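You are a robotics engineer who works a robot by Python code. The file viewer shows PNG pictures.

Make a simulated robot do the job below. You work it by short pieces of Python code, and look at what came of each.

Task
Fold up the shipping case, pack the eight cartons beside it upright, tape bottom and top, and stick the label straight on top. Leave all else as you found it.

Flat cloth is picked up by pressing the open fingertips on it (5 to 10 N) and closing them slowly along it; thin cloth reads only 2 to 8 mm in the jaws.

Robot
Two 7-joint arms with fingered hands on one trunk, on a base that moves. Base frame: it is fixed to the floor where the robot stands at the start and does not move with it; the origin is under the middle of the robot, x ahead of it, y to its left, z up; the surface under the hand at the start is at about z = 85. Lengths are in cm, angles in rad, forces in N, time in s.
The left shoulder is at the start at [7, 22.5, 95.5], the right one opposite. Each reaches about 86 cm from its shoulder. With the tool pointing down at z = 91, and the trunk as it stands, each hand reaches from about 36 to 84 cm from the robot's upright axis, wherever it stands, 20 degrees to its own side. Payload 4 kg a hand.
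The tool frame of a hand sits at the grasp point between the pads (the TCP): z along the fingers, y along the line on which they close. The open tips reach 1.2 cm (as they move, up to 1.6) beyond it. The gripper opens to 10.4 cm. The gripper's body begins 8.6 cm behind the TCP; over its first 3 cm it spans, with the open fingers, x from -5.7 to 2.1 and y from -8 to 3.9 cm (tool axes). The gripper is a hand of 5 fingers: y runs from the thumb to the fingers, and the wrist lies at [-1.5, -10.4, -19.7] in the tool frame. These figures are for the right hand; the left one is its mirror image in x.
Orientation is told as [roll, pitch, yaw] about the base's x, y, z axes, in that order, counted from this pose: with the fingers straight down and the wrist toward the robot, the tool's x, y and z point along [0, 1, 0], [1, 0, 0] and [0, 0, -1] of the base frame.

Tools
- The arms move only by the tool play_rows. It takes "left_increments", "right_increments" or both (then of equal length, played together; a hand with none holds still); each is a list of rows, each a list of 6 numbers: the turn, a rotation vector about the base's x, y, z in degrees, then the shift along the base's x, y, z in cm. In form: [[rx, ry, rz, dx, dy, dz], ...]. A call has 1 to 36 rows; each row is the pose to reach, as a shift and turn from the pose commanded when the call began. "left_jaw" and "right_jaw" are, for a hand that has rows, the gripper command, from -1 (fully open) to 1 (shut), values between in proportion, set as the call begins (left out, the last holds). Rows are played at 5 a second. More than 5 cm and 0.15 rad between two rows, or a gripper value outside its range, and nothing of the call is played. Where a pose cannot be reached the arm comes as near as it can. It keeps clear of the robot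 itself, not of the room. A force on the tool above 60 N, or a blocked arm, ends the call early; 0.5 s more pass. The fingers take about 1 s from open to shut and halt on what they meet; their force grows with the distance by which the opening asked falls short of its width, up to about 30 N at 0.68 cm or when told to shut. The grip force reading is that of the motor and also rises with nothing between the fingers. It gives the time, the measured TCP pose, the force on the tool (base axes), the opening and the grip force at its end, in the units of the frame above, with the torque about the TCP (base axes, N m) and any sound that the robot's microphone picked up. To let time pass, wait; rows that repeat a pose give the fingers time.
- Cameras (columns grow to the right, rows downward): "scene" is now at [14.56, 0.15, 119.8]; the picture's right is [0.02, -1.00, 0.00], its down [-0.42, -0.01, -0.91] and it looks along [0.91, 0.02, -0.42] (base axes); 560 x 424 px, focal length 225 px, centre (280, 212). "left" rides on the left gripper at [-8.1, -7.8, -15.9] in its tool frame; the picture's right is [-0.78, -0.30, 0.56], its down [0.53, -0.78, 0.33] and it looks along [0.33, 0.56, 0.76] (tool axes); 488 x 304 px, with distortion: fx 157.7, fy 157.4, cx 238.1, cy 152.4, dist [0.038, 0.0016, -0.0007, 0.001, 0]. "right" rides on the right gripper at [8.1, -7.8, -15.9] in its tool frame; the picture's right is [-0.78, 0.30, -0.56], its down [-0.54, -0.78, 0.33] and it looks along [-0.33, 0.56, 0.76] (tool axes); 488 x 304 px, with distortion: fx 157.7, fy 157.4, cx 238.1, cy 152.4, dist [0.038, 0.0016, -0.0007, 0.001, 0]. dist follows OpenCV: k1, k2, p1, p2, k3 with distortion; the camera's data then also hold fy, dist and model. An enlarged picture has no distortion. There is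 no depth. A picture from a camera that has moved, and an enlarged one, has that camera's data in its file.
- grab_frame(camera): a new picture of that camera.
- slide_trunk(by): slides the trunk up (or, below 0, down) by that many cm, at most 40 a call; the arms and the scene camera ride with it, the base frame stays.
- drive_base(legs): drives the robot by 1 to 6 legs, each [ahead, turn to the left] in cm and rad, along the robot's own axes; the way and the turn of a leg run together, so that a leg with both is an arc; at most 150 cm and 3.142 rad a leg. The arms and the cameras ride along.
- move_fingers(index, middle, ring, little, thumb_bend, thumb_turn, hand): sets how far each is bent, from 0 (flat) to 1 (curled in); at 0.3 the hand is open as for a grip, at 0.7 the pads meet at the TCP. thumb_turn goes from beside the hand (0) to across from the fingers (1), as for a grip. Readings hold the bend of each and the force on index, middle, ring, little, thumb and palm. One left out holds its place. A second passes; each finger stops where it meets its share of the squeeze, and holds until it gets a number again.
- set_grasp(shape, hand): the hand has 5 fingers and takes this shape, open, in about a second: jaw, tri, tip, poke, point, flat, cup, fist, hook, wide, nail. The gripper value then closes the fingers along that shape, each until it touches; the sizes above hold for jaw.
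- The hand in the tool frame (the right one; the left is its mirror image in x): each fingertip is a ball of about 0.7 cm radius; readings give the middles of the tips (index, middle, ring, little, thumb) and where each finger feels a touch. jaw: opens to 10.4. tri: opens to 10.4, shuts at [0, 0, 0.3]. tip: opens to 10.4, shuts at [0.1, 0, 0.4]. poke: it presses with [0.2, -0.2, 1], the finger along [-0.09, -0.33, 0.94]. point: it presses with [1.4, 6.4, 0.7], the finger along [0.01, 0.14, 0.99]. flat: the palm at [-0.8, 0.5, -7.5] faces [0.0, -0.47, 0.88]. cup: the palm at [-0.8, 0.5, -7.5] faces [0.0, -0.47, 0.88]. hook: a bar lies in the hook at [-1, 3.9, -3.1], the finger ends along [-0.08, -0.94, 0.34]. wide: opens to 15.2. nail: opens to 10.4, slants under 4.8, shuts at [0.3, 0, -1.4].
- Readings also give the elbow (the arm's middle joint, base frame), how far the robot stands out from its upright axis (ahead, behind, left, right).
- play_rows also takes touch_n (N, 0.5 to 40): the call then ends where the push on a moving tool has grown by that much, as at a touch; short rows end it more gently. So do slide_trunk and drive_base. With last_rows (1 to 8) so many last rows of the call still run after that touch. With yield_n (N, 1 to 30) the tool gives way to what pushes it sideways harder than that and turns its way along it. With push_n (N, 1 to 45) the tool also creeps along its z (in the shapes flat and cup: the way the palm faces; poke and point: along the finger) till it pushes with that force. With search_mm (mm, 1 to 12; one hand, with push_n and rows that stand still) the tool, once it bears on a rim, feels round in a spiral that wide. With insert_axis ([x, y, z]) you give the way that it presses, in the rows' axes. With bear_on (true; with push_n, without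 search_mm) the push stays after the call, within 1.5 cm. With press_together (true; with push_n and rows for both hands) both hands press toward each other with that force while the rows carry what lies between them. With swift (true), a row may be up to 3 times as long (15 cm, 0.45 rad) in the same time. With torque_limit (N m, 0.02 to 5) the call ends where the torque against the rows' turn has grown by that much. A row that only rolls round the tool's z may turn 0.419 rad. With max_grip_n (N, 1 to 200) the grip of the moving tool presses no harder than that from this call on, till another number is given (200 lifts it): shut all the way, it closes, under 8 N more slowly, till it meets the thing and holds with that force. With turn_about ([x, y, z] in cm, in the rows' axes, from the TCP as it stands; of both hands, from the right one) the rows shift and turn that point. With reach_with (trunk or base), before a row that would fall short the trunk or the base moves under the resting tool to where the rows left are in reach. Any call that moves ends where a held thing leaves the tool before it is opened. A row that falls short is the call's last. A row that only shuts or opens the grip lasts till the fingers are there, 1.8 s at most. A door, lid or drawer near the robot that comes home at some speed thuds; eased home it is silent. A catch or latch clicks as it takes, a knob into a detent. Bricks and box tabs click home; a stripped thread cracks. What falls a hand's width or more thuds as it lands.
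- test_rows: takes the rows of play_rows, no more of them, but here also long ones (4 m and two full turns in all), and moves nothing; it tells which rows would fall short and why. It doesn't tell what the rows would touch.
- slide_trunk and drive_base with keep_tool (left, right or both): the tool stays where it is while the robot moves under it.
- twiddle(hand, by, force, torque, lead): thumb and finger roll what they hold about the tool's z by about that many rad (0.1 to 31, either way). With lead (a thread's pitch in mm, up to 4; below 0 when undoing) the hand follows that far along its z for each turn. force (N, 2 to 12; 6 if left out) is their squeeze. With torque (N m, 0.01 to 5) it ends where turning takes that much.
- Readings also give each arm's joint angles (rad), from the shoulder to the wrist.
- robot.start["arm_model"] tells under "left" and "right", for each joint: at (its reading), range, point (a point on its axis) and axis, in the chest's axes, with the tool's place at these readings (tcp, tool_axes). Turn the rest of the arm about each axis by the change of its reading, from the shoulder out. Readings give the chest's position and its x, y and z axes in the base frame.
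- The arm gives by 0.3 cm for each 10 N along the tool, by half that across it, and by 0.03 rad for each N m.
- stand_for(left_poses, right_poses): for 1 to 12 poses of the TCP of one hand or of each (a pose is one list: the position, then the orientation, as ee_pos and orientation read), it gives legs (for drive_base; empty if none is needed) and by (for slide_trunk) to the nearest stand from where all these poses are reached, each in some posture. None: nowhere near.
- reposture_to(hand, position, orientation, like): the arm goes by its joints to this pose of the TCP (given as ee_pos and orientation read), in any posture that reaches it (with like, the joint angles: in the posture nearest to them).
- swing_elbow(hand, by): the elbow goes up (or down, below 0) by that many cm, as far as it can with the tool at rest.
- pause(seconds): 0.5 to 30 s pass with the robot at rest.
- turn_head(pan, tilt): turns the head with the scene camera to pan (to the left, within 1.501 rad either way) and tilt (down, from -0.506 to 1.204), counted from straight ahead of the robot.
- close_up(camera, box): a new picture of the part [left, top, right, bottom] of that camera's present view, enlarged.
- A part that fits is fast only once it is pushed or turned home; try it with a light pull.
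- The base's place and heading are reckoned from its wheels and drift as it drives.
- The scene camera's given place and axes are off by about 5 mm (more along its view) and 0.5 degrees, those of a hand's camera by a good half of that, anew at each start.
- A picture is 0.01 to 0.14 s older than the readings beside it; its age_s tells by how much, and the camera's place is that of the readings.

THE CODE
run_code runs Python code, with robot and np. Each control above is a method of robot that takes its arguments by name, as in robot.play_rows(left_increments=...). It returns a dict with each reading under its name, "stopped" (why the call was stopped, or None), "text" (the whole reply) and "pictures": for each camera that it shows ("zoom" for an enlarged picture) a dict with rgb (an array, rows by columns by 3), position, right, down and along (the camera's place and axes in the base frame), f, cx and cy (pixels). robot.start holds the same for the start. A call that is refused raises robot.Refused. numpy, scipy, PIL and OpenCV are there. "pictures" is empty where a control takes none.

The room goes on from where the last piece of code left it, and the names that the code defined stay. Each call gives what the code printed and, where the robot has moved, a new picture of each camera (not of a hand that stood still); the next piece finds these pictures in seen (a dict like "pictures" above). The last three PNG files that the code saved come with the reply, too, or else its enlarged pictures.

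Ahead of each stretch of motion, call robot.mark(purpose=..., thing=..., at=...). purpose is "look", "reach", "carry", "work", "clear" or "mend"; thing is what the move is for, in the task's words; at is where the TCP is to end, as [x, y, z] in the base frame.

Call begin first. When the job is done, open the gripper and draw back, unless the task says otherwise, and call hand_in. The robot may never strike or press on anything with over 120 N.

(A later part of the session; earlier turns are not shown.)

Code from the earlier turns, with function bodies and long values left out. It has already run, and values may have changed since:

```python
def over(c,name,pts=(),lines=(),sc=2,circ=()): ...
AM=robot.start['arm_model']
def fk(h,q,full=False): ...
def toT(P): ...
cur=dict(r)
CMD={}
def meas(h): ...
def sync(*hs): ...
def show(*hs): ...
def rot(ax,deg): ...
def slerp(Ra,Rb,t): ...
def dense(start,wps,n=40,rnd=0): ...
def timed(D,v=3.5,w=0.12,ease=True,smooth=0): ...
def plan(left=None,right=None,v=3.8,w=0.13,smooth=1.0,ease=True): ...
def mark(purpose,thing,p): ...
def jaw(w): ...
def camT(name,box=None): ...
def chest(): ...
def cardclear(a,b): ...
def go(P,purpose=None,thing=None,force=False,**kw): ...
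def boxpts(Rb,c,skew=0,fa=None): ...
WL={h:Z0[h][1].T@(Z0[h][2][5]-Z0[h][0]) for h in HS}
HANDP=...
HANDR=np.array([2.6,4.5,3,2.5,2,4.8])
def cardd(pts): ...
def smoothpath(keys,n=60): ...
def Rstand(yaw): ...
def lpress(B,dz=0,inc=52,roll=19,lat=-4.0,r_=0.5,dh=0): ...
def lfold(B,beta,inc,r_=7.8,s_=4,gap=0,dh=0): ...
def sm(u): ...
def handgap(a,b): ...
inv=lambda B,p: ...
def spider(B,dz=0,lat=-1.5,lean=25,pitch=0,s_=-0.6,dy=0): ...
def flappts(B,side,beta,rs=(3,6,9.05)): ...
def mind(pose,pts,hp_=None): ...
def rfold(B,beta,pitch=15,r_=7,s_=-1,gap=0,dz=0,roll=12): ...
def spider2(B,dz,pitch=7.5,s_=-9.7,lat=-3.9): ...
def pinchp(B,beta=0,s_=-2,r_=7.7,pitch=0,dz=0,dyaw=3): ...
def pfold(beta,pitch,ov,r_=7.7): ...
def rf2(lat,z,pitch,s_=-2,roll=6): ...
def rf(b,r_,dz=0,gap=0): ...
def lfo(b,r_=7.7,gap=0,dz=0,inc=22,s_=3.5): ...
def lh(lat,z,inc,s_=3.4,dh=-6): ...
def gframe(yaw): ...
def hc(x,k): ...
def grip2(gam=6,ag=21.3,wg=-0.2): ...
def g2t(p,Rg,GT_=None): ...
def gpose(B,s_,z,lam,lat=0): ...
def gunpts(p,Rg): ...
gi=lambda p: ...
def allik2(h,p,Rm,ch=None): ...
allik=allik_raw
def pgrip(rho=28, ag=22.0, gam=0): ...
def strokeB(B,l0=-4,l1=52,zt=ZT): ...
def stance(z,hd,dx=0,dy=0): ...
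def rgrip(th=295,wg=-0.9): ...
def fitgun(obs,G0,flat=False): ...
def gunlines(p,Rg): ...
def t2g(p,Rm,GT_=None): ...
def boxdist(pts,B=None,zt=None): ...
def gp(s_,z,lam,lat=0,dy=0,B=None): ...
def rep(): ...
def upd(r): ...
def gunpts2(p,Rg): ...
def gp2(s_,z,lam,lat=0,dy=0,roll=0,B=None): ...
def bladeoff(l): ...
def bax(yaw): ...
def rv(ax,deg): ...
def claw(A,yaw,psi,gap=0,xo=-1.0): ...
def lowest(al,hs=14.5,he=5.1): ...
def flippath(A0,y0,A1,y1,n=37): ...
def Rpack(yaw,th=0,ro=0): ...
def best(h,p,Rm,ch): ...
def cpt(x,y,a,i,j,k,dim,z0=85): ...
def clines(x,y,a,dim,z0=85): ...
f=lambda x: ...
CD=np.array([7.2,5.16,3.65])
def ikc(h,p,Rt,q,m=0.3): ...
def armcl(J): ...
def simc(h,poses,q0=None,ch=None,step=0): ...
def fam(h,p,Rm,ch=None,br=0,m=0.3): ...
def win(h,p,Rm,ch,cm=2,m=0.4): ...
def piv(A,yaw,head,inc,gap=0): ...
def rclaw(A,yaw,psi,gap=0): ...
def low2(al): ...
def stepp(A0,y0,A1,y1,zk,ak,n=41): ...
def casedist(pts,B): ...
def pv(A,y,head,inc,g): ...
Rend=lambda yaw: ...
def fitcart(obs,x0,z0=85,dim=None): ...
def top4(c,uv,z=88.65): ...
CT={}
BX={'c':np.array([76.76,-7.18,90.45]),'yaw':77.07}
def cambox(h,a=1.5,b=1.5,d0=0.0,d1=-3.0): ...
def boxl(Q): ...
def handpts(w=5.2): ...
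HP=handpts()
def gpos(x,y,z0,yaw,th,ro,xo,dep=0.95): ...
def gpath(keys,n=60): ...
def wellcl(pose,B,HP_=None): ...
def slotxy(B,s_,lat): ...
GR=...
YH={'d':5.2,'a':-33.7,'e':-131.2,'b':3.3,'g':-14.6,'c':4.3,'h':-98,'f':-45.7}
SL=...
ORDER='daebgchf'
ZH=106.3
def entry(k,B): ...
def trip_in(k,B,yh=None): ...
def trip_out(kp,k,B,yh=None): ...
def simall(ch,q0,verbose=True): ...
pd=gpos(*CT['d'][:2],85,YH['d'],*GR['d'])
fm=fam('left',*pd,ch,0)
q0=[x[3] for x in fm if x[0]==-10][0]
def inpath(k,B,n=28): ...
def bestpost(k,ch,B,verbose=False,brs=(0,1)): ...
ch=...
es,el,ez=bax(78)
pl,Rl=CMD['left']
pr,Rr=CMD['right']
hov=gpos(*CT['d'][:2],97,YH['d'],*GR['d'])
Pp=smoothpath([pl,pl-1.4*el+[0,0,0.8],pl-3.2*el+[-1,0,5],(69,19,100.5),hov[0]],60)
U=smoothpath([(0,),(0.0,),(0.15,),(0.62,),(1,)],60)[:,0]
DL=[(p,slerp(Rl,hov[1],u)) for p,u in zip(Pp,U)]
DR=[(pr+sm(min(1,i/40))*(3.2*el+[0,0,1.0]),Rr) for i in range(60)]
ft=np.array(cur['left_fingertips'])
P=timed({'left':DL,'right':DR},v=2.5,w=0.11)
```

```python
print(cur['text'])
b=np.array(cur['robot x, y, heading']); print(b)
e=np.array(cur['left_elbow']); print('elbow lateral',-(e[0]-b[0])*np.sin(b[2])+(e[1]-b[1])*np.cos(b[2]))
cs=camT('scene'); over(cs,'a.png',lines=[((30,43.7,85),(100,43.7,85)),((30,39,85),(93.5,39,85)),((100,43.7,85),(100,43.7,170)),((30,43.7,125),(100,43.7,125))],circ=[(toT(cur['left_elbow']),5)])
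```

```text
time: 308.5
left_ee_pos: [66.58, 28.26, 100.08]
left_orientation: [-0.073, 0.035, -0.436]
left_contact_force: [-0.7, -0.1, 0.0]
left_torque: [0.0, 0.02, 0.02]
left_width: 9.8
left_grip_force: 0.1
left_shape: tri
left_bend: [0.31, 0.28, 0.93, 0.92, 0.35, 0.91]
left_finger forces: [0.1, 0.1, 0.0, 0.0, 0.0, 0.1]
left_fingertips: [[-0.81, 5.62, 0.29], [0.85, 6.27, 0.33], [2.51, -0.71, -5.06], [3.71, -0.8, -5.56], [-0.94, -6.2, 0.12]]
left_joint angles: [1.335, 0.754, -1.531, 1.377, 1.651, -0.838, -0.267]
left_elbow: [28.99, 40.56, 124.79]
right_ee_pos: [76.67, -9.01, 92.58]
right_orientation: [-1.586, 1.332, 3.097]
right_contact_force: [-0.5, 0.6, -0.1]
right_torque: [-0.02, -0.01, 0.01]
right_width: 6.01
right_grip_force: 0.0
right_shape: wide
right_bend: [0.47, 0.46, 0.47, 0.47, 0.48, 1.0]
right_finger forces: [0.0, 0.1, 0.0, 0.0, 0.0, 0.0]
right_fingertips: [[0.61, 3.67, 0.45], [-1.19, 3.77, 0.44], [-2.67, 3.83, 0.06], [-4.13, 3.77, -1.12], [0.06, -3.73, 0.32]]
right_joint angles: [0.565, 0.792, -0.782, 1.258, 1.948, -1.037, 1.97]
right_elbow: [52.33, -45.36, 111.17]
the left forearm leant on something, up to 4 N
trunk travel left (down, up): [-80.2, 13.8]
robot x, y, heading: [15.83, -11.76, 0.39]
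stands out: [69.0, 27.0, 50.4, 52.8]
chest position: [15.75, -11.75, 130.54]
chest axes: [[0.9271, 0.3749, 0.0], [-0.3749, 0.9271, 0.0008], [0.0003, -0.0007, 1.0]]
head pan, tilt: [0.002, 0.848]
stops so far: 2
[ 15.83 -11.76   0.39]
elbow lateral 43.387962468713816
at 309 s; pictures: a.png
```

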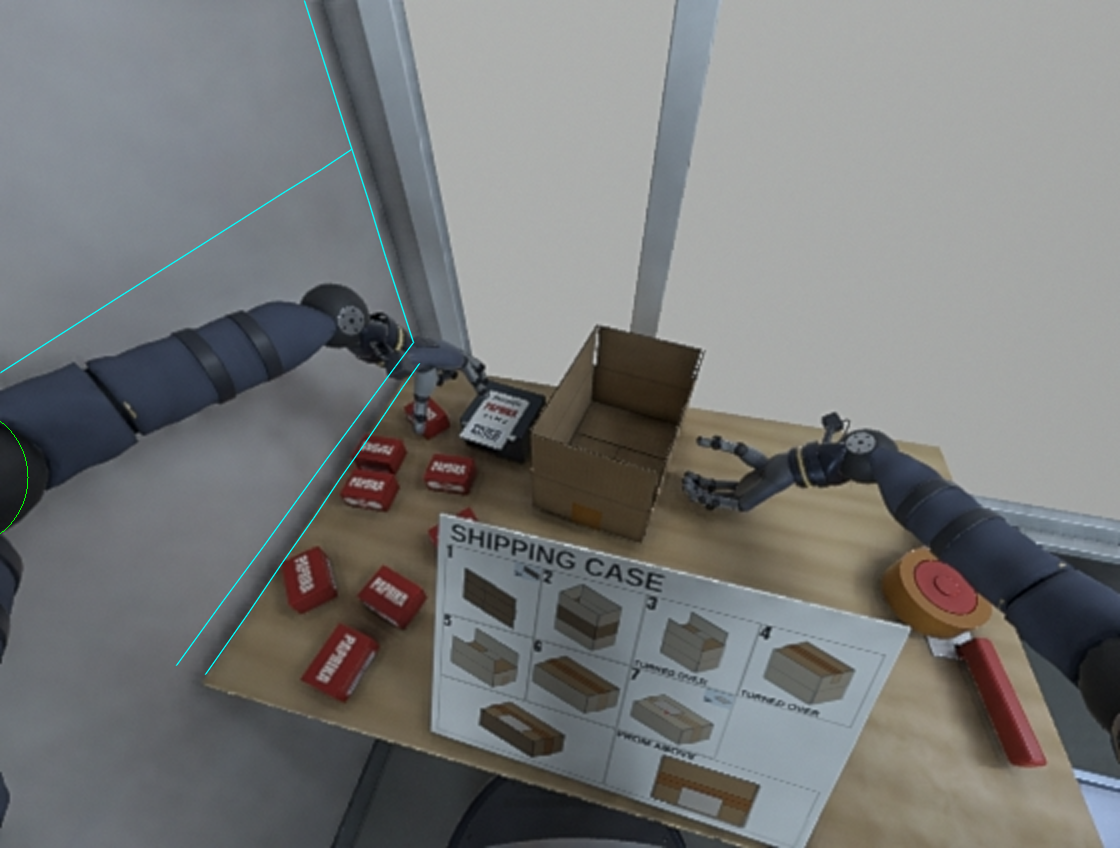

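```python
def armcl(J):
    ua=cardclear(J[1],J[3])-6.0
    ts=np.linspace(0,1,13); pts=J[3]+(J[5]-J[3])*ts[:,None]; d=cardd(pts); fa=min((d-(5.6-1.4*ts)).min(),d[0]-7.0)
    return min(ua,fa), 43.0-max(J[3][1]+7.0,J[5][1]+4.6)
def simc(h,poses,q0=None,ch=None,step=0):
    c,Rc=ch or chest(); q=np.array(cur[h+'_joint angles'] if q0 is None else q0,float); mc=mw=mh=99; me=0
    for i,(p,Rm) in enumerate(poses):
        q,e,er,J=ikc(h,Rc.T@(p-c),Rc.T@Rm,q); J=J@Rc.T+c; a,b=armcl(J)
        hp_=HANDP[h]@Rm.T+p; hc_=(cardd(hp_)-HANDR).min()
        if h=='left': b=min(b,43.0-(HP@Rm.T+p)[:,1].max())
        else: b=min(J[3][1]-7,J[5][1]-4.6)+76
        mc=min(mc,a);mw=min(mw,b);mh=min(mh,hc_);me=max(me,e+20*er)
        if step and (i%step==step-1 or i==len(poses)-1): print(h[0],i,'e%.1f'%(e+20*er),'el',J[3],'wr',J[5],'card %.1f wall %.1f hand %.1f'%(a,b,hc_),q)
    return q,(round(float(mc),1),round(float(mw),1),round(float(mh),1),round(float(me),1))
def safe(P,cm=1.5,wm=1.5,hm=1.0):
    ok=True
    for h in P:
        q,o=simc(h,P[h]); good=o[0]>=cm and o[1]>=wm and o[2]>=hm and o[3]<0.3
        print(h,'card/wall/hand/err',o,'q_end',q,'' if good else 'UNSAFE'); ok&=good
    return ok
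def run(P,purpose,thing,cm=1.5,wm=1.5,hm=1.0,**kw):
    if not safe(P,cm,wm,hm): print('NOT PLAYED'); return None
    r=go(P,purpose,thing,**kw)
    if r is not None:
        for l in r['text'].split('\n'):
            if 'leant' in l: print('  !!',l)
    return r
sync()
fm=fam('left',*meas('left'),None,0,0.2)
for sw,a,b,q_ in fm:
    if sw%10==0 and -70<=sw<=10:
        J=fk('left',q_,True)[2]@chest()[1].T+chest()[0]; q=q_; out=[]
        for hd in np.linspace(13.4,-9,8)[1:]:
            q,o=simc('left',[meas('left')],q,stance(130.6,hd)); out.append(o)
        print(sw,'now',round(a,1),round(b,1),J[3],'after turn',np.array(out).min(0)[:2],q)
q=None
for hd in np.linspace(13.4,-9,4)[1:]: q,o=simc('right',[meas('right')],q,stance(130.6,hd),step=1)
```

```text
-70 now 10.6 12.7 [ 35.19  22.95 107.75] after turn [10.7 11.3] [ 0.28  0.61  0.27  1.72  0.94 -1.61 -0.44]
-60 now 13.6 10.1 [ 34.51  25.86 109.11] after turn [13.9  6.8] [ 0.23  0.78  0.13  1.72  1.09 -1.45 -0.34]
-50 now 15.2 7.5 [ 34.01  28.52 110.95] after turn [15.6  2.6] [ 0.22  0.99 -0.05  1.72  1.24 -1.25 -0.26]
-40 now 16.7 5.1 [ 33.72  30.86 113.22] after turn [17.1 -0.4] [ 0.3   1.2  -0.32  1.72  1.4  -1.03 -0.2 ]
-30 now 18.0 3.2 [ 33.64  32.82 115.85] after turn [18.3 -1.5] [ 0.52  1.32 -0.66  1.72  1.51 -0.88 -0.17]
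-20 now 19.0 1.7 [ 33.77  34.32 118.76] after turn [19.3 -1.8] [ 0.77  1.37 -0.98  1.72  1.57 -0.8  -0.17]
-10 now 19.8 0.7 [ 34.11  35.33 121.86] after turn [20.  -1.9] [ 1.02  1.4  -1.27  1.72  1.62 -0.75 -0.17]
0 now 20.4 0.2 [ 34.65  35.81 125.05] after turn [20.6 -1.9] [ 1.28  1.4  -1.56  1.72  1.66 -0.7  -0.18]
10 now 20.8 0.3 [ 35.37  35.75 128.25] after turn [21.  -1.8] [ 1.54  1.4  -1.86  1.72  1.7  -0.66 -0.19]
r 0 e0.0 el [ 43.74 -51.25 110.13] wr [ 71.86 -40.12 103.01] card 8.9 wall 17.7 hand 24.0 [ 0.7   0.61 -0.86  1.13  1.88 -1.11  1.96]
r 0 e0.0 el [ 43.   -49.09 110.23] wr [ 71.86 -40.12 103.01] card 7.4 wall 19.9 hand 24.0 [ 0.81  0.41 -0.93  0.95  1.84 -1.17  1.91]
r 0 e0.0 el [ 42.55 -46.13 111.41] wr [ 71.85 -40.12 103.01] card 4.7 wall 22.9 hand 24.0 [ 0.91  0.2  -0.98  0.72  1.82 -1.23  1.82]
at 309 s; pictures: none, as the robot has not moved
```

```python
mark('mend','left elbow off the wall',meas('left')[0])
r=upd(robot.swing_elbow(hand='left',by=-17.0)); show('left'); print([l for l in r['text'].split('\n') if 'leant' in l])
el_=toT(cur['left_elbow'])
if el_[1]<25.5:
    mark('reach','carton',meas('left')[0])
    r=upd(robot.drive_base(legs=[[0,-0.385]],keep_tool='both')); sync(); show(); print([l for l in r['text'].split('\n') if 'leant' in l or 'heading' in l], chest()[0])
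```

```text
STOP stopped (left hand): the arm was blocked; the commanded pose is now the measured one
l p [ 70.16  17.71 100.11] err [ 0.07 -0.15  0.03] 0.2deg F [ 0.2  -0.03  0.1 ] w 10.29 ff [0.0, 0.0, 0.1, 0.0, 0.0, 0.1] el [ 34.5   35.82 123.88] q [1.299, 0.75, -1.466, 1.377, 1.613, -0.871, -0.262]
['the left forearm leant on something, up to 20 N']
at 310 s; pictures: scene, left
```

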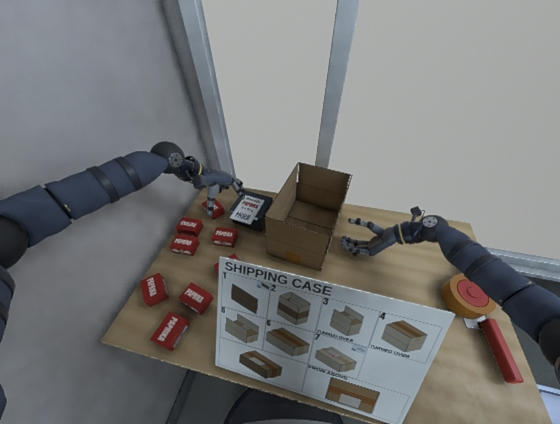

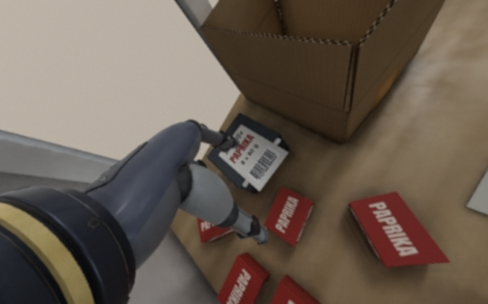

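```python
def armcl(J):
    ua=cardclear(J[1],J[3])-6.0
    ts=np.linspace(0,1,13); pts=J[3]+(J[5]-J[3])*ts[:,None]; d=cardd(pts); fa=min((d-(5.6-1.4*ts)).min(),d[0]-7.8)
    return min(ua,fa), 43.0-max(J[3][1]+7.8,J[5][1]+4.8)
sync(); p,Rm=CMD['left']
for d in ((5,-1.5,1),(7,-1,1),(4,-5,1)):
    print(d); simc('left',[(p+np.array(d)*t,Rm) for t in (0.1,0.3,0.6,1)],step=1)
def jsweep(h,q0,q1,ch=None,n=21):
    c,Rc=ch or chest(); out=[]
    for t in np.linspace(0,1,n):
        tcp,Rt,Pj,_=fk(h,np.array(q0)+(np.array(q1)-np.array(q0))*t,True); J=Pj@Rc.T+c; out.append((Rc@tcp+c,Rc@Rt,J,*armcl(J)))
    return out
```

```text
(5, -1.5, 1)
l 0 e0.0 el [ 34.96  35.16 124.  ] wr [ 64.19  25.36 120.16] card 20.0 wall 0.0 hand 14.7 [ 1.3   0.73 -1.46  1.35  1.62 -0.88 -0.27]
l 1 e0.0 el [ 35.82  34.48 124.01] wr [ 65.2   25.07 120.35] card 20.0 wall 0.7 hand 15.5 [ 1.31  0.7  -1.46  1.3   1.63 -0.89 -0.29]
l 2 e0.0 el [ 37.09  33.39 124.04] wr [ 66.7   24.62 120.65] card 19.8 wall 1.8 hand 16.7 [ 1.32  0.65 -1.45  1.23  1.64 -0.9  -0.31]
l 3 e0.0 el [ 38.77  31.77 124.12] wr [ 68.69  24.02 121.05] card 19.4 wall 3.4 hand 18.3 [ 1.33  0.58 -1.44  1.13  1.66 -0.92 -0.35]
(7, -1, 1)
l 0 e0.0 el [ 35.1   35.04 123.98] wr [ 64.4   25.42 120.15] card 20.1 wall 0.2 hand 14.9 [ 1.31  0.72 -1.46  1.34  1.62 -0.88 -0.28]
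l 1 e0.0 el [ 36.25  34.1  123.96] wr [ 65.8   25.22 120.35] card 20.0 wall 1.1 hand 16.1 [ 1.31  0.68 -1.46  1.27  1.64 -0.89 -0.31]
l 2 e0.0 el [ 37.96  32.54 123.96] wr [ 67.89  24.92 120.65] card 19.8 wall 2.7 hand 17.8 [ 1.32  0.61 -1.44  1.16  1.66 -0.91 -0.36]
l 3 e0.0 el [ 40.27  30.05 124.06] wr [ 70.69  24.51 121.05] card 18.8 wall 5.1 hand 20.3 [ 1.34  0.51 -1.43  0.99  1.7  -0.94 -0.44]
(4, -5, 1)
l 0 e0.0 el [ 34.97  35.14 124.02] wr [ 64.09  25.01 120.16] card 19.8 wall 0.1 hand 14.5 [ 1.31  0.73 -1.47  1.36  1.61 -0.88 -0.26]
l 1 e0.0 el [ 35.86  34.45 124.05] wr [ 64.88  24.01 120.36] card 19.4 wall 0.7 hand 14.8 [ 1.31  0.7  -1.47  1.34  1.6  -0.88 -0.24]
l 2 e0.0 el [ 37.18  33.33 124.11] wr [ 66.1   22.52 120.65] card 18.7 wall 1.9 hand 15.4 [ 1.33  0.64 -1.47  1.3   1.59 -0.88 -0.22]
l 3 e0.0 el [ 38.88  31.68 124.23] wr [ 67.7   20.52 121.05] card 17.8 wall 3.5 hand 16.5 [ 1.34  0.57 -1.48  1.24  1.59 -0.89 -0.21]
at 310 s; pictures: none, as the robot has not moved
```

```python
P=plan(left=[(p+np.array([6,-1.5,1.5]),Rm)],v=1.5)
r=run(P,'mend','left elbow off the wall',wm=-1)
hov=gpos(*CT['d'][:2],97,YH['d'],*GR['d'])
for sw,a,b,q_ in fam('left',*hov,None,0,0.3):
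    if sw%10==0 and -100<=sw<=-40:
        js=jsweep('left',cur['left_joint angles'],q_); q=q_; out=[]
        for hd in np.linspace(13.4,-9,8)[1:]:
            q,o=simc('left',[hov],q,stance(130.6,hd)); out.append(o)
        print(sw,'sweep card %.1f wall %.1f zmin %.1f Ymin %.1f'%(min(x[3] for x in js),min(x[4] for x in js),min(x[0][2] for x in js),min(x[0][1] for x in js)),js[-1][2][3],q_,'after turn',np.array(out).min(0)[:2],q)
```

```text
left card/wall/hand/err (19.3, 0.1, 14.9, 0.0) q_end [ 1.34  0.54 -1.44  1.07  1.68 -0.94 -0.38] 
l p [ 76.17  16.42 101.49] err [ 0.01  0.21 -0.12] 0.1deg F [ 0.9   0.57 -0.7 ] w 10.29 ff [0.0, 0.0, 0.0, 0.1, 0.1, 0.1] el [ 39.91  31.45 124.22] q [1.333, 0.55, -1.421, 1.08, 1.662, -0.942, -0.374]
  !! the left forearm leant on something, up to 8 N
-100 sweep card 1.8 wall 3.9 zmin 100.1 Ymin 2.4 [ 31.15  11.8  101.5 ] [ 0.44 -0.06  0.27  1.78  0.31 -1.58 -0.24] after turn [-1.2 12.3] [ 0.22  0.12  0.74  2.03  0.48 -1.68 -0.23]
-90 sweep card 5.0 wall 3.9 zmin 100.1 Ymin 3.8 [ 29.43  15.53 101.16] [ 0.41  0.07  0.16  1.78  0.42 -1.53 -0.11] after turn [ 3.1 12.3] [ 0.12  0.24  0.65  2.03  0.58 -1.6  -0.1 ]
-80 sweep card 8.7 wall 3.9 zmin 100.1 Ymin 5.4 [ 27.91  19.34 101.5 ] [ 0.4   0.2   0.05  1.78  0.51 -1.47  0.02] after turn [ 8.  12.3] [ 0.03  0.37  0.57  2.03  0.67 -1.51  0.04]
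-70 sweep card 10.8 wall 3.9 zmin 100.1 Ymin 7.3 [ 26.63  23.12 102.52] [ 0.4   0.33 -0.07  1.78  0.6  -1.39  0.14] after turn [12.8 11. ] [-0.07  0.51  0.5   2.03  0.75 -1.39  0.17]
-60 sweep card 12.4 wall 3.9 zmin 99.8 Ymin 9.2 [ 25.63  26.75 104.18] [ 0.42  0.46 -0.19  1.78  0.68 -1.31  0.25] after turn [14.5  6.4] [-0.17  0.68  0.43  2.03  0.83 -1.25  0.32]
-50 sweep card 13.9 wall 3.9 zmin 99.0 Ymin 11.3 [ 24.93  30.12 106.44] [ 0.45  0.59 -0.32  1.78  0.75 -1.22  0.36] after turn [15.5  1.7] [-0.29  0.88  0.36  2.03  0.89 -1.07  0.48]
-40 sweep card 15.3 wall 2.1 zmin 98.3 Ymin 13.3 [ 24.58  33.14 109.22] [ 0.52  0.71 -0.48  1.78  0.81 -1.12  0.47] after turn [16.1 -3. ] [-0.49  1.18  0.32  2.03  0.93 -0.81  0.73]
at 311 s; pictures: scene, left
```

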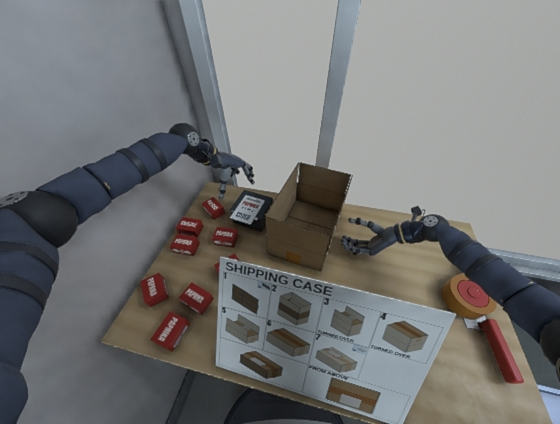

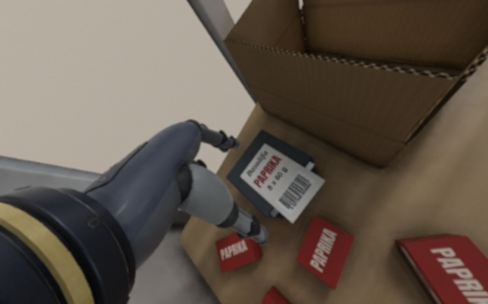

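```python
def bestpost(k,ch,B,brs=(0,)):
    pd=gpos(*CT[k][:2],85,YH[k],*GR[k]); ps=inpath(k,B,20); out=[]
    for br in brs:
        for sw,a,b,q_ in fam('left',*pd,ch,br):
            if sw%10 or a<2 or b<1.5 or sw>20 or sw<-110: continue
            q,o=simc('left',ps,q_,ch); rg=np.array(AM['left']['range']); mg=min(np.minimum(x-rg[:,0],rg[:,1]-x).min() for x in (q,q_))
            out.append((min(o[0],o[1],8)-5*o[3]+min(mg,0.5),br,sw,o,q_,q))
    out.sort(key=lambda x:-x[0]); return out
for zt,hd in ((130.6,-9),(127,-9),(130.6,-18),(127,-18),(134,-18),(130.6,-27)):
    ch=stance(zt,hd); print(zt,hd)
    for k in ORDER:
        o=bestpost(k,ch,BX)
        print(' ',k,[(x[2],x[3][:2],x[3][3]) for x in o[:3]])
```

```text
130.6 -9
  d [(-30, (-1.4, 0.9), 0.0), (-20, (-0.6, -1.5), 0.0), (-40, (-2.4, 3.7), 0.0)]
  a [(-30, (0.6, 1.3), 0.0), (-20, (1.6, -0.1), 0.0), (-40, (-0.7, 2.4), 0.0)]
  e [(-10, (6.2, 2.3), 0.0), (0, (6.8, 2.1), 0.0), (20, (10.3, 1.9), 0.0)]
  b [(-50, (2.6, 5.2), 0.0), (-80, (2.4, 5.2), 0.0), (-70, (2.2, 5.2), 0.0)]
  g [(-60, (1.7, 4.4), 0.0), (-50, (1.5, 4.9), 0.0), (-70, (1.5, 4.8), 0.0)]
  c [(-80, (3.4, 5.1), 0.0), (-70, (3.4, 4.9), 0.0), (-60, (3.4, 4.2), 0.0)]
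  h []
  f [(-50, (2.6, 1.9), 0.0), (-40, (2.7, 1.1), 0.0), (-30, (2.6, -1.5), 0.0)]
127 -9
  d [(-30, (0.1, -0.2), 0.0), (-40, (-0.8, 2.6), 0.0), (-50, (-2.0, 5.9), 0.0)]
  a [(-30, (1.5, 1.0), 0.0), (-40, (0.5, 2.4), 0.0), (-20, (2.2, -0.4), 0.0)]
  e [(0, (7.4, 1.7), 0.0), (20, (10.4, 1.6), 0.0), (10, (8.9, 1.4), 0.0)]
  b [(-80, (4.0, 4.7), 0.0), (-50, (4.0, 4.0), 0.0), (-60, (3.9, 4.0), 0.0)]
  g [(-50, (4.1, 1.5), 0.0), (-60, (4.1, 1.3), 0.0), (-40, (4.6, -2.2), 0.0)]
  c [(-50, (5.1, 2.2), 0.0), (-70, (5.2, 2.1), 0.0), (-60, (5.2, 2.1), 0.0)]
  h []
  f [(-50, (4.0, -0.9), 0.0), (-40, (3.8, -1.3), 0.0), (-30, (9.5, -2.6), 6.8)]
130.6 -18
  d [(-30, (0.9, 1.1), 0.0), (-40, (-0.1, 4.1), 0.0), (-50, (-1.6, 7.6), 0.0)]
  a [(-30, (1.8, 1.4), 0.0), (-40, (0.9, 2.4), 0.0), (-20, (2.2, -0.4), 0.0)]
  e [(-10, (5.7, 2.3), 0.0), (0, (6.4, 1.8), 0.0), (10, (8.0, 1.6), 0.0)]
  b [(-70, (4.4, 5.2), 0.0), (-60, (4.4, 5.2), 0.0), (-50, (4.3, 5.2), 0.0)]
  g [(-50, (3.6, 4.3), 0.0), (-60, (3.5, 4.7), 0.0), (-40, (4.4, 2.2), 0.0)]
  c [(-50, (4.8, 5.1), 0.0), (-60, (4.7, 5.3), 0.0), (-70, (4.5, 5.8), 0.0)]
  h []
  f [(-40, (4.3, 0.8), 0.0), (-50, (4.0, 0.9), 0.0), (-30, (4.2, -0.4), 0.0)]
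127 -18
  d [(-40, (0.6, 2.5), 0.0), (-30, (1.0, -0.4), 0.0), (-50, (-0.8, 6.0), 0.0)]
  a [(-40, (1.2, 2.4), 0.0), (-30, (1.9, 1.0), 0.0), (-50, (-0.5, 2.4), 0.0)]
  e [(0, (5.9, 1.5), 0.0), (10, (7.2, 1.3), 0.0), (20, (8.9, 1.3), 0.0)]
  b [(-60, (4.8, 4.6), 0.0), (-70, (4.5, 5.2), 0.0), (-50, (4.5, 5.2), 0.0)]
  g [(-50, (5.4, 0.9), 0.0), (-40, (13.9, -0.2), 4.3), (-30, (13.9, -1.1), 4.3)]
  c [(-70, (5.9, 2.3), 0.0), (-60, (6.2, 2.1), 0.0), (-50, (5.8, 2.0), 0.0)]
  h []
  f [(-40, (10.6, -0.9), 0.8), (-30, (10.6, -1.4), 0.8)]
134 -18
  d [(-20, (0.7, 0.1), 0.0), (-30, (-0.6, 2.6), 0.0), (-40, (-2.0, 5.6), 0.0)]
  a [(-30, (0.9, 1.7), 0.0), (-20, (1.6, -0.1), 0.0), (-40, (-0.4, 2.4), 0.0)]
  e [(-10, (4.5, 2.9), 0.0), (0, (5.8, 2.2), 0.0), (20, (9.5, 2.0), 0.0)]
  b [(-40, (2.5, 4.7), 0.0), (-30, (3.7, 1.9), 0.0), (-80, (1.8, 5.2), 0.0)]
  g [(-40, (2.0, 4.9), 0.0), (-30, (3.2, 1.9), 0.0), (-50, (0.5, 7.8), 0.0)]
  c [(-80, (2.7, 7.3), 0.0), (-40, (2.6, 4.9), 0.0), (-50, (2.5, 7.3), 0.0)]
  h []
  f [(-50, (2.4, 2.3), 0.0), (-40, (2.2, 2.3), 0.0), (-60, (2.2, 2.3), 0.0)]
130.6 -27
  d [(-40, (1.0, 5.6), 0.0), (-50, (-0.6, 8.8), 0.0), (-60, (-2.8, 12.3), 0.0)]
  a [(-40, (2.4, 2.4), 0.0), (-50, (0.5, 2.4), 0.0), (-60, (-2.1, 2.4), 0.0)]
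  e [(10, (13.4, 3.5), 9.2), (20, (14.0, 3.3), 9.3), (0, (12.6, 2.5), 9.3)]
  b [(-40, (5.3, 4.9), 0.0), (-60, (4.0, 5.2), 0.0), (-50, (3.8, 5.2), 0.0)]
  g [(-40, (6.6, 4.6), 0.0), (-30, (13.7, 3.3), 5.2)]
  c [(-50, (5.4, 6.4), 0.0), (-60, (5.2, 6.9), 0.0), (-40, (6.6, 4.7), 0.0)]
  h []
  f [(-30, (11.2, 2.3), 2.7), (-40, (11.2, 2.3), 2.7), (-50, (11.2, 2.3), 2.7)]
at 311 s; pictures: none, as the robot has not moved
```

```python
for zt,hd in ((130.6,13.4),(130.6,-9),(130.6,-18),(137,-18),(142,-18)):
    ch=stance(zt,hd)
    for yh,g in ((-98,(6,15,-1.1)),(-98,(12,15,-1.1)),(-98,(10,-5,1.5)),(82,(-5,15,-1.1)),(82,(6,0,1.5))):
        pd=gpos(*CT['h'][:2],85,yh,*g)
        f_=[(br,sw,round(float(a),1),round(float(b),1)) for br in (0,1) for sw,a,b,q_ in fam('left',*pd,ch,br,0.25)]
        f_.sort(key=lambda x:-min(x[2],x[3]))
        print(zt,hd,yh,g,'d%.0f'%allik('left',*pd,ch)[1],f_[:3])
```

```text
130.6 13.4 -98 (6, 15, -1.1) d41 [(0, -25, 17.2, 0.1), (1, -25, 17.2, 0.1), (0, -20, 17.2, -1.2)]
130.6 13.4 -98 (12, 15, -1.1) d40 [(0, -25, 15.1, -0.0), (1, -25, 15.1, -0.0), (0, -20, 15.1, -1.3)]
130.6 13.4 -98 (10, -5, 1.5) d34 [(0, -40, 18.9, 8.0), (1, -40, 18.9, 8.0), (0, -35, 18.9, 6.2)]
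130.6 13.4 82 (-5, 15, -1.1) d27 [(0, -105, 11.0, 27.7), (0, -100, 11.0, 27.7), (0, -95, 11.0, 27.7)]
130.6 13.4 82 (6, 0, 1.5) d29 [(0, -100, 6.7, 25.0), (0, -95, 6.7, 25.0), (0, -90, 6.7, 25.0)]
130.6 -9 -98 (6, 15, -1.1) d37 [(0, 160, 6.4, 9.5), (1, 160, 6.4, 9.5), (0, 165, 5.0, 9.5)]
130.6 -9 -98 (12, 15, -1.1) d35 [(0, 160, 5.2, 11.6), (1, 160, 5.2, 11.6), (0, 165, 3.9, 11.6)]
130.6 -9 -98 (10, -5, 1.5) d32 [(0, -30, 18.9, 9.8), (0, -25, 18.9, 9.8), (1, -30, 18.9, 9.8)]
130.6 -9 82 (-5, 15, -1.1) d25 []
130.6 -9 82 (6, 0, 1.5) d25 [(0, -70, 6.7, 25.0), (0, -65, 6.7, 25.0), (0, -60, 6.7, 23.2)]
130.6 -18 -98 (6, 15, -1.1) d37 [(0, 170, 5.8, 9.5), (1, 170, 5.7, 9.5), (0, 175, 4.5, 9.5)]
130.6 -18 -98 (12, 15, -1.1) d35 [(0, 170, 4.5, 11.6), (1, 170, 4.5, 11.6), (0, 175, 3.3, 11.6)]
130.6 -18 -98 (10, -5, 1.5) d32 [(0, 120, 18.7, 5.9), (1, 120, 18.7, 5.9), (0, 115, 18.9, 4.6)]
130.6 -18 82 (-5, 15, -1.1) d25 []
130.6 -18 82 (6, 0, 1.5) d24 [(0, -45, 6.7, 25.0)]
137 -18 -98 (6, 15, -1.1) d41 [(0, -20, 17.0, 8.7), (1, -20, 17.0, 8.7), (0, -15, 17.2, 7.2)]
137 -18 -98 (12, 15, -1.1) d39 [(0, -25, 15.1, 10.5), (1, -25, 15.1, 10.5), (0, -20, 15.1, 8.8)]
137 -18 -98 (10, -5, 1.5) d37 [(0, -35, 18.6, 9.8), (0, -30, 18.8, 9.8), (0, -25, 18.9, 9.8)]
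137 -18 82 (-5, 15, -1.1) d32 []
137 -18 82 (6, 0, 1.5) d30 [(0, -45, 6.7, 25.0), (0, -40, 6.7, 23.8)]
142 -18 -98 (6, 15, -1.1) d45 [(0, -30, 16.5, 9.5), (0, -25, 16.8, 9.5), (0, -20, 17.0, 9.5)]
142 -18 -98 (12, 15, -1.1) d43 [(0, -35, 14.6, 11.6), (0, -30, 14.8, 11.6), (1, -35, 14.6, 11.6)]
142 -18 -98 (10, -5, 1.5) d41 [(0, -40, 18.2, 9.8), (0, -35, 18.6, 9.8), (0, -30, 18.8, 9.8)]
142 -18 82 (-5, 15, -1.1) d37 [(0, 140, 10.9, 6.3), (0, 135, 11.0, 5.0), (0, 130, 11.0, 3.9)]
142 -18 82 (6, 0, 1.5) d35 [(0, -45, 6.7, 25.0), (0, -40, 6.7, 24.3), (0, -35, 6.7, 22.0)]
at 311 s; pictures: none, as the robot has not moved
```

```python
GR={'e':(-5,15,-1.1),'a':(-3,0,1.5),'d':(0,15,-1.1),'b':(5,0,1.5),'g':(5,15,-1.1),'c':(5,0,1.5),'h':(8,15,-1.1),'f':(7,-7,1.5)}
SL={'e':(-7.5,4.0),'a':(-7.4,-4.3),'d':(-2.7,4.0),'b':(-2.7,-4.3),'g':(2.4,4.0),'c':(2.4,-4.3),'h':(7.5,4.0),'f':(7.5,-4.3)}
ORDER='eadbgchf'
def outcl(pose,B,HP_=None):
    q=np.array([inv(B,x) for x in (HP if HP_ is None else HP_)@pose[1].T+pose[0]]); d=np.c_[np.abs(q[:,0])-13.6,np.abs(q[:,1])-9.35,q[:,2]-14.2]
    return float((np.linalg.norm(np.maximum(d,0),axis=1)+np.minimum(d.max(1),0)).min())
tg=gpos(60,14.5,94.5,YH['e'],*GR['e']); p,Rm=CMD['left']
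Pp=smoothpath([p,(71.5,16.2,101.5),(66,15.3,100.3),tg[0]],50)
DL=[(x,slerp(Rm,tg[1],u)) for x,u in zip(Pp,np.linspace(0,1,50))]
H7=handpts(6.8)
print([round(outcl(x,BX,H7),1) for x in DL[::5]])
q,o=simc('left',DL,step=10)
for hd in np.linspace(13.4,-18,5)[1:]: q,o=simc('left',[tg],q,stance(130.6,hd),step=1)
q,o=simc('left',dense(tg,[gpos(*CT['e'][:2],89,YH['e'],*GR['e']),gpos(*CT['e'][:2],85,YH['e'],*GR['e'])],n=6),q,stance(130.6,-18),step=6)
q,o=simc('left',inpath('e',BX),q,stance(130.6,-18),step=7); print(o)
q=None
for hd in np.linspace(13.4,-18,5)[1:]: q,o=simc('right',[meas('right')],q,stance(130.6,hd),step=1)
```

```text
[10.3, 9.3, 8.4, 7.6, 6.8, 5.9, 5.1, 4.3, 3.8, 2.4]
l 9 e0.0 el [ 40.04  30.58 123.42] wr [ 70.72  26.11 121.42] card 19.0 wall 4.6 hand 19.3 [ 1.31  0.52 -1.35  0.98  1.84 -1.14 -0.78]
l 19 e0.0 el [ 41.19  29.08 123.21] wr [ 72.1   27.   120.95] card 17.4 wall 6.1 hand 20.3 [ 1.31  0.47 -1.32  0.85  1.94 -1.4  -1.14]
l 29 e0.0 el [ 42.28  27.41 122.87] wr [ 73.14  25.78 119.68] card 15.6 wall 7.8 hand 21.1 [ 1.31  0.4  -1.34  0.77  1.97 -1.62 -1.42]
l 39 e0.0 el [ 43.75  25.89 125.03] wr [ 73.83  22.89 117.84] card 15.2 wall 9.3 hand 18.0 [ 1.4   0.35 -1.69  0.74  2.22 -1.71 -1.73]
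l 49 e0.0 el [ 45.73  22.82 128.12] wr [ 73.68  18.54 115.26] card 14.7 wall 12.4 hand 14.8 [ 1.53  0.23 -2.2   0.77  2.54 -1.71 -2.08]
l 0 e0.0 el [ 47.24  25.5  130.  ] wr [ 73.69  18.54 115.25] card 17.6 wall 9.7 hand 14.8 [ 1.59  0.47 -2.22  1.01  2.54 -1.6  -2.03]
l 0 e0.0 el [ 48.6   27.37 131.31] wr [ 73.69  18.54 115.25] card 18.5 wall 7.8 hand 14.8 [ 1.65  0.7  -2.26  1.19  2.51 -1.52 -2.  ]
l 0 e0.0 el [ 49.34  28.88 131.54] wr [ 73.69  18.54 115.25] card 18.0 wall 6.3 hand 14.8 [ 1.68  0.95 -2.26  1.34  2.44 -1.49 -1.95]
l 0 e0.0 el [ 49.53  29.8  131.23] wr [ 73.69  18.54 115.25] card 17.0 wall 5.4 hand 14.8 [ 1.71  1.2  -2.26  1.45  2.36 -1.49 -1.92]
l 5 e0.0 el [ 48.9   30.35 129.72] wr [ 70.01  17.82 110.68] card 16.7 wall 4.9 hand 13.7 [ 1.6   1.22 -2.26  1.54  2.33 -1.34 -1.92]
l 11 e0.0 el [ 50.14  29.1  128.06] wr [ 69.28  17.67 106.42] card 15.6 wall 6.1 hand 15.2 [ 1.48  1.16 -2.27  1.48  2.36 -1.25 -2.  ]
l 12 e0.0 el [ 50.39  28.83 127.75] wr [ 69.28  17.67 105.75] card 15.4 wall 6.4 hand 15.5 [ 1.46  1.15 -2.27  1.46  2.36 -1.24 -2.01]
l 6 e0.0 el [ 47.15  31.77 130.64] wr [ 70.12  18.52 114.46] card 17.6 wall 3.4 hand 12.6 [ 1.69  1.29 -2.24  1.6   2.33 -1.39 -1.81]
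l 13 e0.0 el [ 48.99  30.1  133.62] wr [ 78.68  22.93 127.92] card 18.0 wall 5.1 hand 28.4 [ 1.88  1.21 -2.1   1.25  2.46 -0.94 -0.78]
l 20 e0.0 el [ 56.52  20.13 135.31] wr [ 73.32  -1.91 121.29] card 16.3 wall 15.1 hand 25.8 [ 1.82  0.82 -2.24  1.6   1.04 -0.46  1.35]
l 27 e0.0 el [ 57.79  16.88 124.93] wr [ 73.66  -2.3  106.35] card 10.1 wall 18.3 hand 25.6 [ 1.39  0.72 -2.08  1.33  0.61 -0.34  1.61]
(10.1, 2.6, 12.5, 0.0)
r 0 e0.0 el [ 43.78 -51.05 110.11] wr [ 71.97 -40.07 103.04] card 8.5 wall 18.0 hand 24.1 [ 0.71  0.6  -0.86  1.11  1.87 -1.11  1.96]
r 0 e0.0 el [ 43.03 -48.71 110.33] wr [ 71.97 -40.07 103.04] card 6.3 wall 20.3 hand 24.1 [ 0.82  0.39 -0.93  0.93  1.83 -1.18  1.91]
r 0 e0.0 el [ 42.64 -45.4  111.81] wr [ 71.96 -40.07 103.04] card 3.2 wall 23.6 hand 24.1 [ 0.93  0.15 -0.98  0.66  1.82 -1.24  1.8 ]
r 0 e0.6 el [ 43.18 -40.06 116.37] wr [ 71.36 -39.95 103.28] card -0.3 wall 28.9 hand 24.1 [ 1.11 -0.15 -1.56  0.21  2.41 -1.25  1.56]
at 311 s; pictures: none, as the robot has not moved
```

```python
tg=gpos(57.8,15.3,94.5,YH['e'],*GR['e']); p,Rm=CMD['left']
Pp=smoothpath([p,(71,16.6,101.5),(64.5,16.3,100.3),tg[0]],50)
DL=[(x,slerp(Rm,tg[1],u)) for x,u in zip(Pp,np.linspace(0,1,50))]
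pr,Rr=CMD['right']; DR=[(pr+sm(u)*np.array([-3,-1.5,7.5]),Rr) for u in np.linspace(0,1,50)]
oc=min(outcl(x,BX,H7) for x in DL); print('case',oc)
q,o=simc('left',DL); ws=[]
for hd in np.linspace(13.4,-17,5)[1:]: q,o=simc('left',[tg],q,stance(130.6,hd)); ws.append(o[1])
print(ws)
P=timed({'left':DL,'right':DR},v=3,w=0.12)
if oc>2 and min(ws)>2.5:
    r=run(P,'reach','carton',wm=2.5,jl=jaw(6.8))
    print(cur['left_fingertips'])
```

```text
case 3.4453752136072495
[6.3, 4.7, 3.7, 3.4]
left card/wall/hand/err (16.1, 3.9, 13.1, 0.0) q_end [ 1.48  0.37 -1.98  0.94  2.34 -1.7  -1.97] 
right card/wall/hand/err (9.1, 11.2, 19.0, 0.0) q_end [ 0.53  0.99 -0.74  1.57  1.98 -1.01  2.15] 
l p [58.56 14.6  97.45] err [-0.08 -0.   -0.11] 0.0deg F [ 0.07 -0.21  0.7 ] w 6.74 ff [0.1, 0.0, 0.0, 0.0, 0.0, 0.0] el [ 41.99  27.11 120.72] q [1.241, 0.393, -1.422, 0.937, 1.909, -1.909, -1.843]
r p [ 71.6  -22.05 100.01] err [ 0.12 -0.02  0.2 ] 0.1deg F [-0.4   0.67 -0.8 ] w 6.01 ff [0.1, 0.0, 0.0, 0.0, 0.0, 0.0] el [ 42.5  -57.51 114.37] q [0.531, 0.986, -0.73, 1.567, 1.97, -1.018, 2.162]
[[-0.74, 4.2, 0.43], [0.87, 4.12, 0.4], [2.46, -0.72, -5.49], [3.69, -0.84, -6.17], [0.09, -4.22, 0.38]]
at 315 s; pictures: scene, right, left
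```

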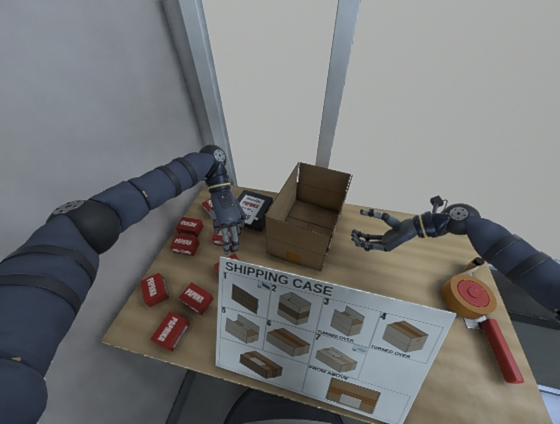

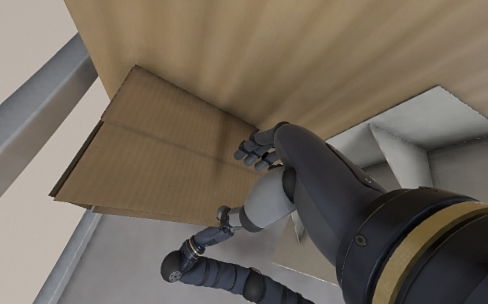

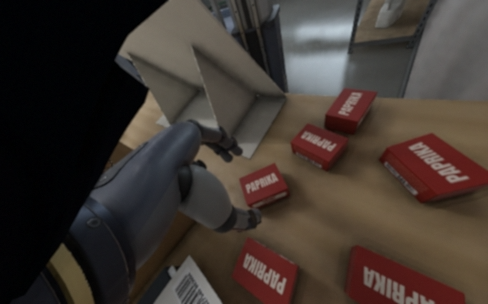

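```python
MG=[0.1]
_ikc=ikc
def ikc(h,p,Rt,q): return _ikc(h,p,Rt,q,MG[0])
def safe(P,cm=1.5,wm=1.5,hm=1.0):
    ok=True
    for h in P:
        for m in (0.3,0.1):
            MG[0]=m; q,o=simc(h,P[h]); good=o[0]>=cm and o[1]>=wm and o[2]>=hm and o[3]<0.3
            if m==0.1 or not good: print(h,m,'card/wall/hand/err',o,'q_end',q,'' if good else 'UNSAFE')
            ok&=good
    return ok
q=None; ws=[]
for hd in np.linspace(13.4,-17,9)[1:]: q,o=simc('left',[tg],q,stance(130.6,hd)); ws.append(o[:2])
print(ws,q)
c0_=chest()[0]
pts=np.array([meas('right')[0],toT(cur['right_elbow']),meas('right')[0]+meas('right')[1]@WL['right'],meas('right')[0]+meas('right')[1]@[8.6,-8.6,-17]])
print((pts-c0_)@rot('z',-30.4).T+c0_)
if min(w[1] for w in ws)>2.5:
    mark('reach','carton',tg[0])
    r=upd(robot.drive_base(legs=[[0,-0.53]],keep_tool='left')); sync(); show(); print([l for l in r['text'].split('\n') if 'leant' in l or 'heading' in l], chest()[0])
```

```text
[(14.9, 7.0), (15.7, 5.8), (16.4, 4.8), (16.9, 4.0), (17.1, 3.4), (16.9, 2.9), (16.7, 2.7), (16.5, 2.6)] [ 1.    1.29 -1.33  1.53  2.1  -1.66 -1.76]
[[ 59.53 -50.17 100.01]
 [ 16.49 -66.03 114.37]
 [ 47.41 -65.8  110.46]
 [ 56.28 -69.85 106.28]]
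l p [59.02 14.26 97.5 ] err [0. 0. 0.] 0.0deg F [0.19 0.58 0.  ] w 6.74 ff [0.0, 0.1, 0.1, 0.0, 0.0, 0.0] el [ 45.84  32.38 125.05] q [0.99, 1.293, -1.319, 1.522, 2.098, -1.662, -1.761]
r p [ 59.21 -50.55 100.03] err [0. 0. 0.] 0.0deg F [-0.03 -0.2   0.2 ] w 6.01 ff [0.1, 0.0, 0.0, 0.0, 0.1, 0.1] el [ 16.17 -66.27 114.53] q [0.527, 0.984, -0.726, 1.567, 1.967, -1.021, 2.166]
['robot x, y, heading: [15.48, -11.55, -0.154]'] [ 13.83 -13.89 130.69]
at 320 s; pictures: scene, right, left
```

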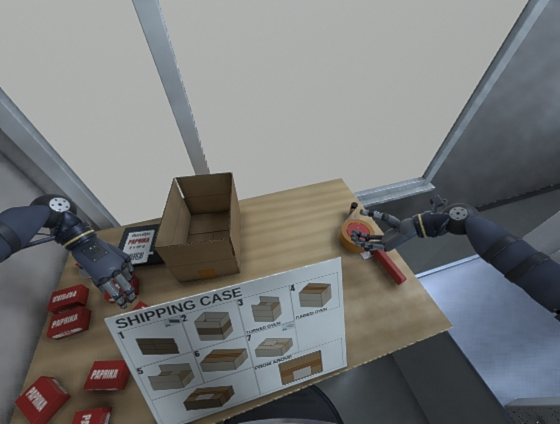

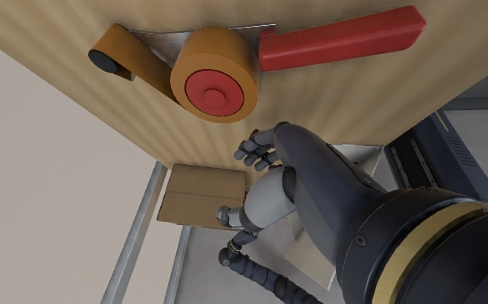

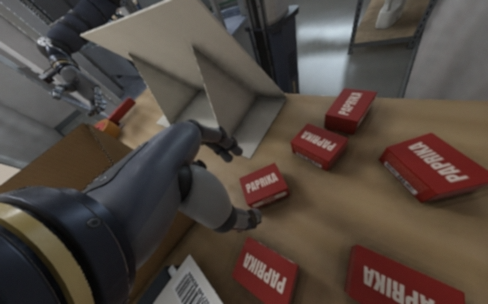

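```python
def allc(ks=None): return [l for k in (ks or CT) for l in clines(*CT[k][:3],CD)]
cl=camT('left',[200,60,488,304]); over(cl,'a.png',lines=allc())
cg=camT('scene',[140,160,280,290]); over(cg,'b.png',lines=boxpts(Rstand(BX['yaw']),BX['c'],BX['skew'])[1])
k1=camT('scene',[0,260,200,424]); over(k1,'c.png',lines=allc())
```

```text
at 320 s; pictures: a.png, b.png, c.png
```

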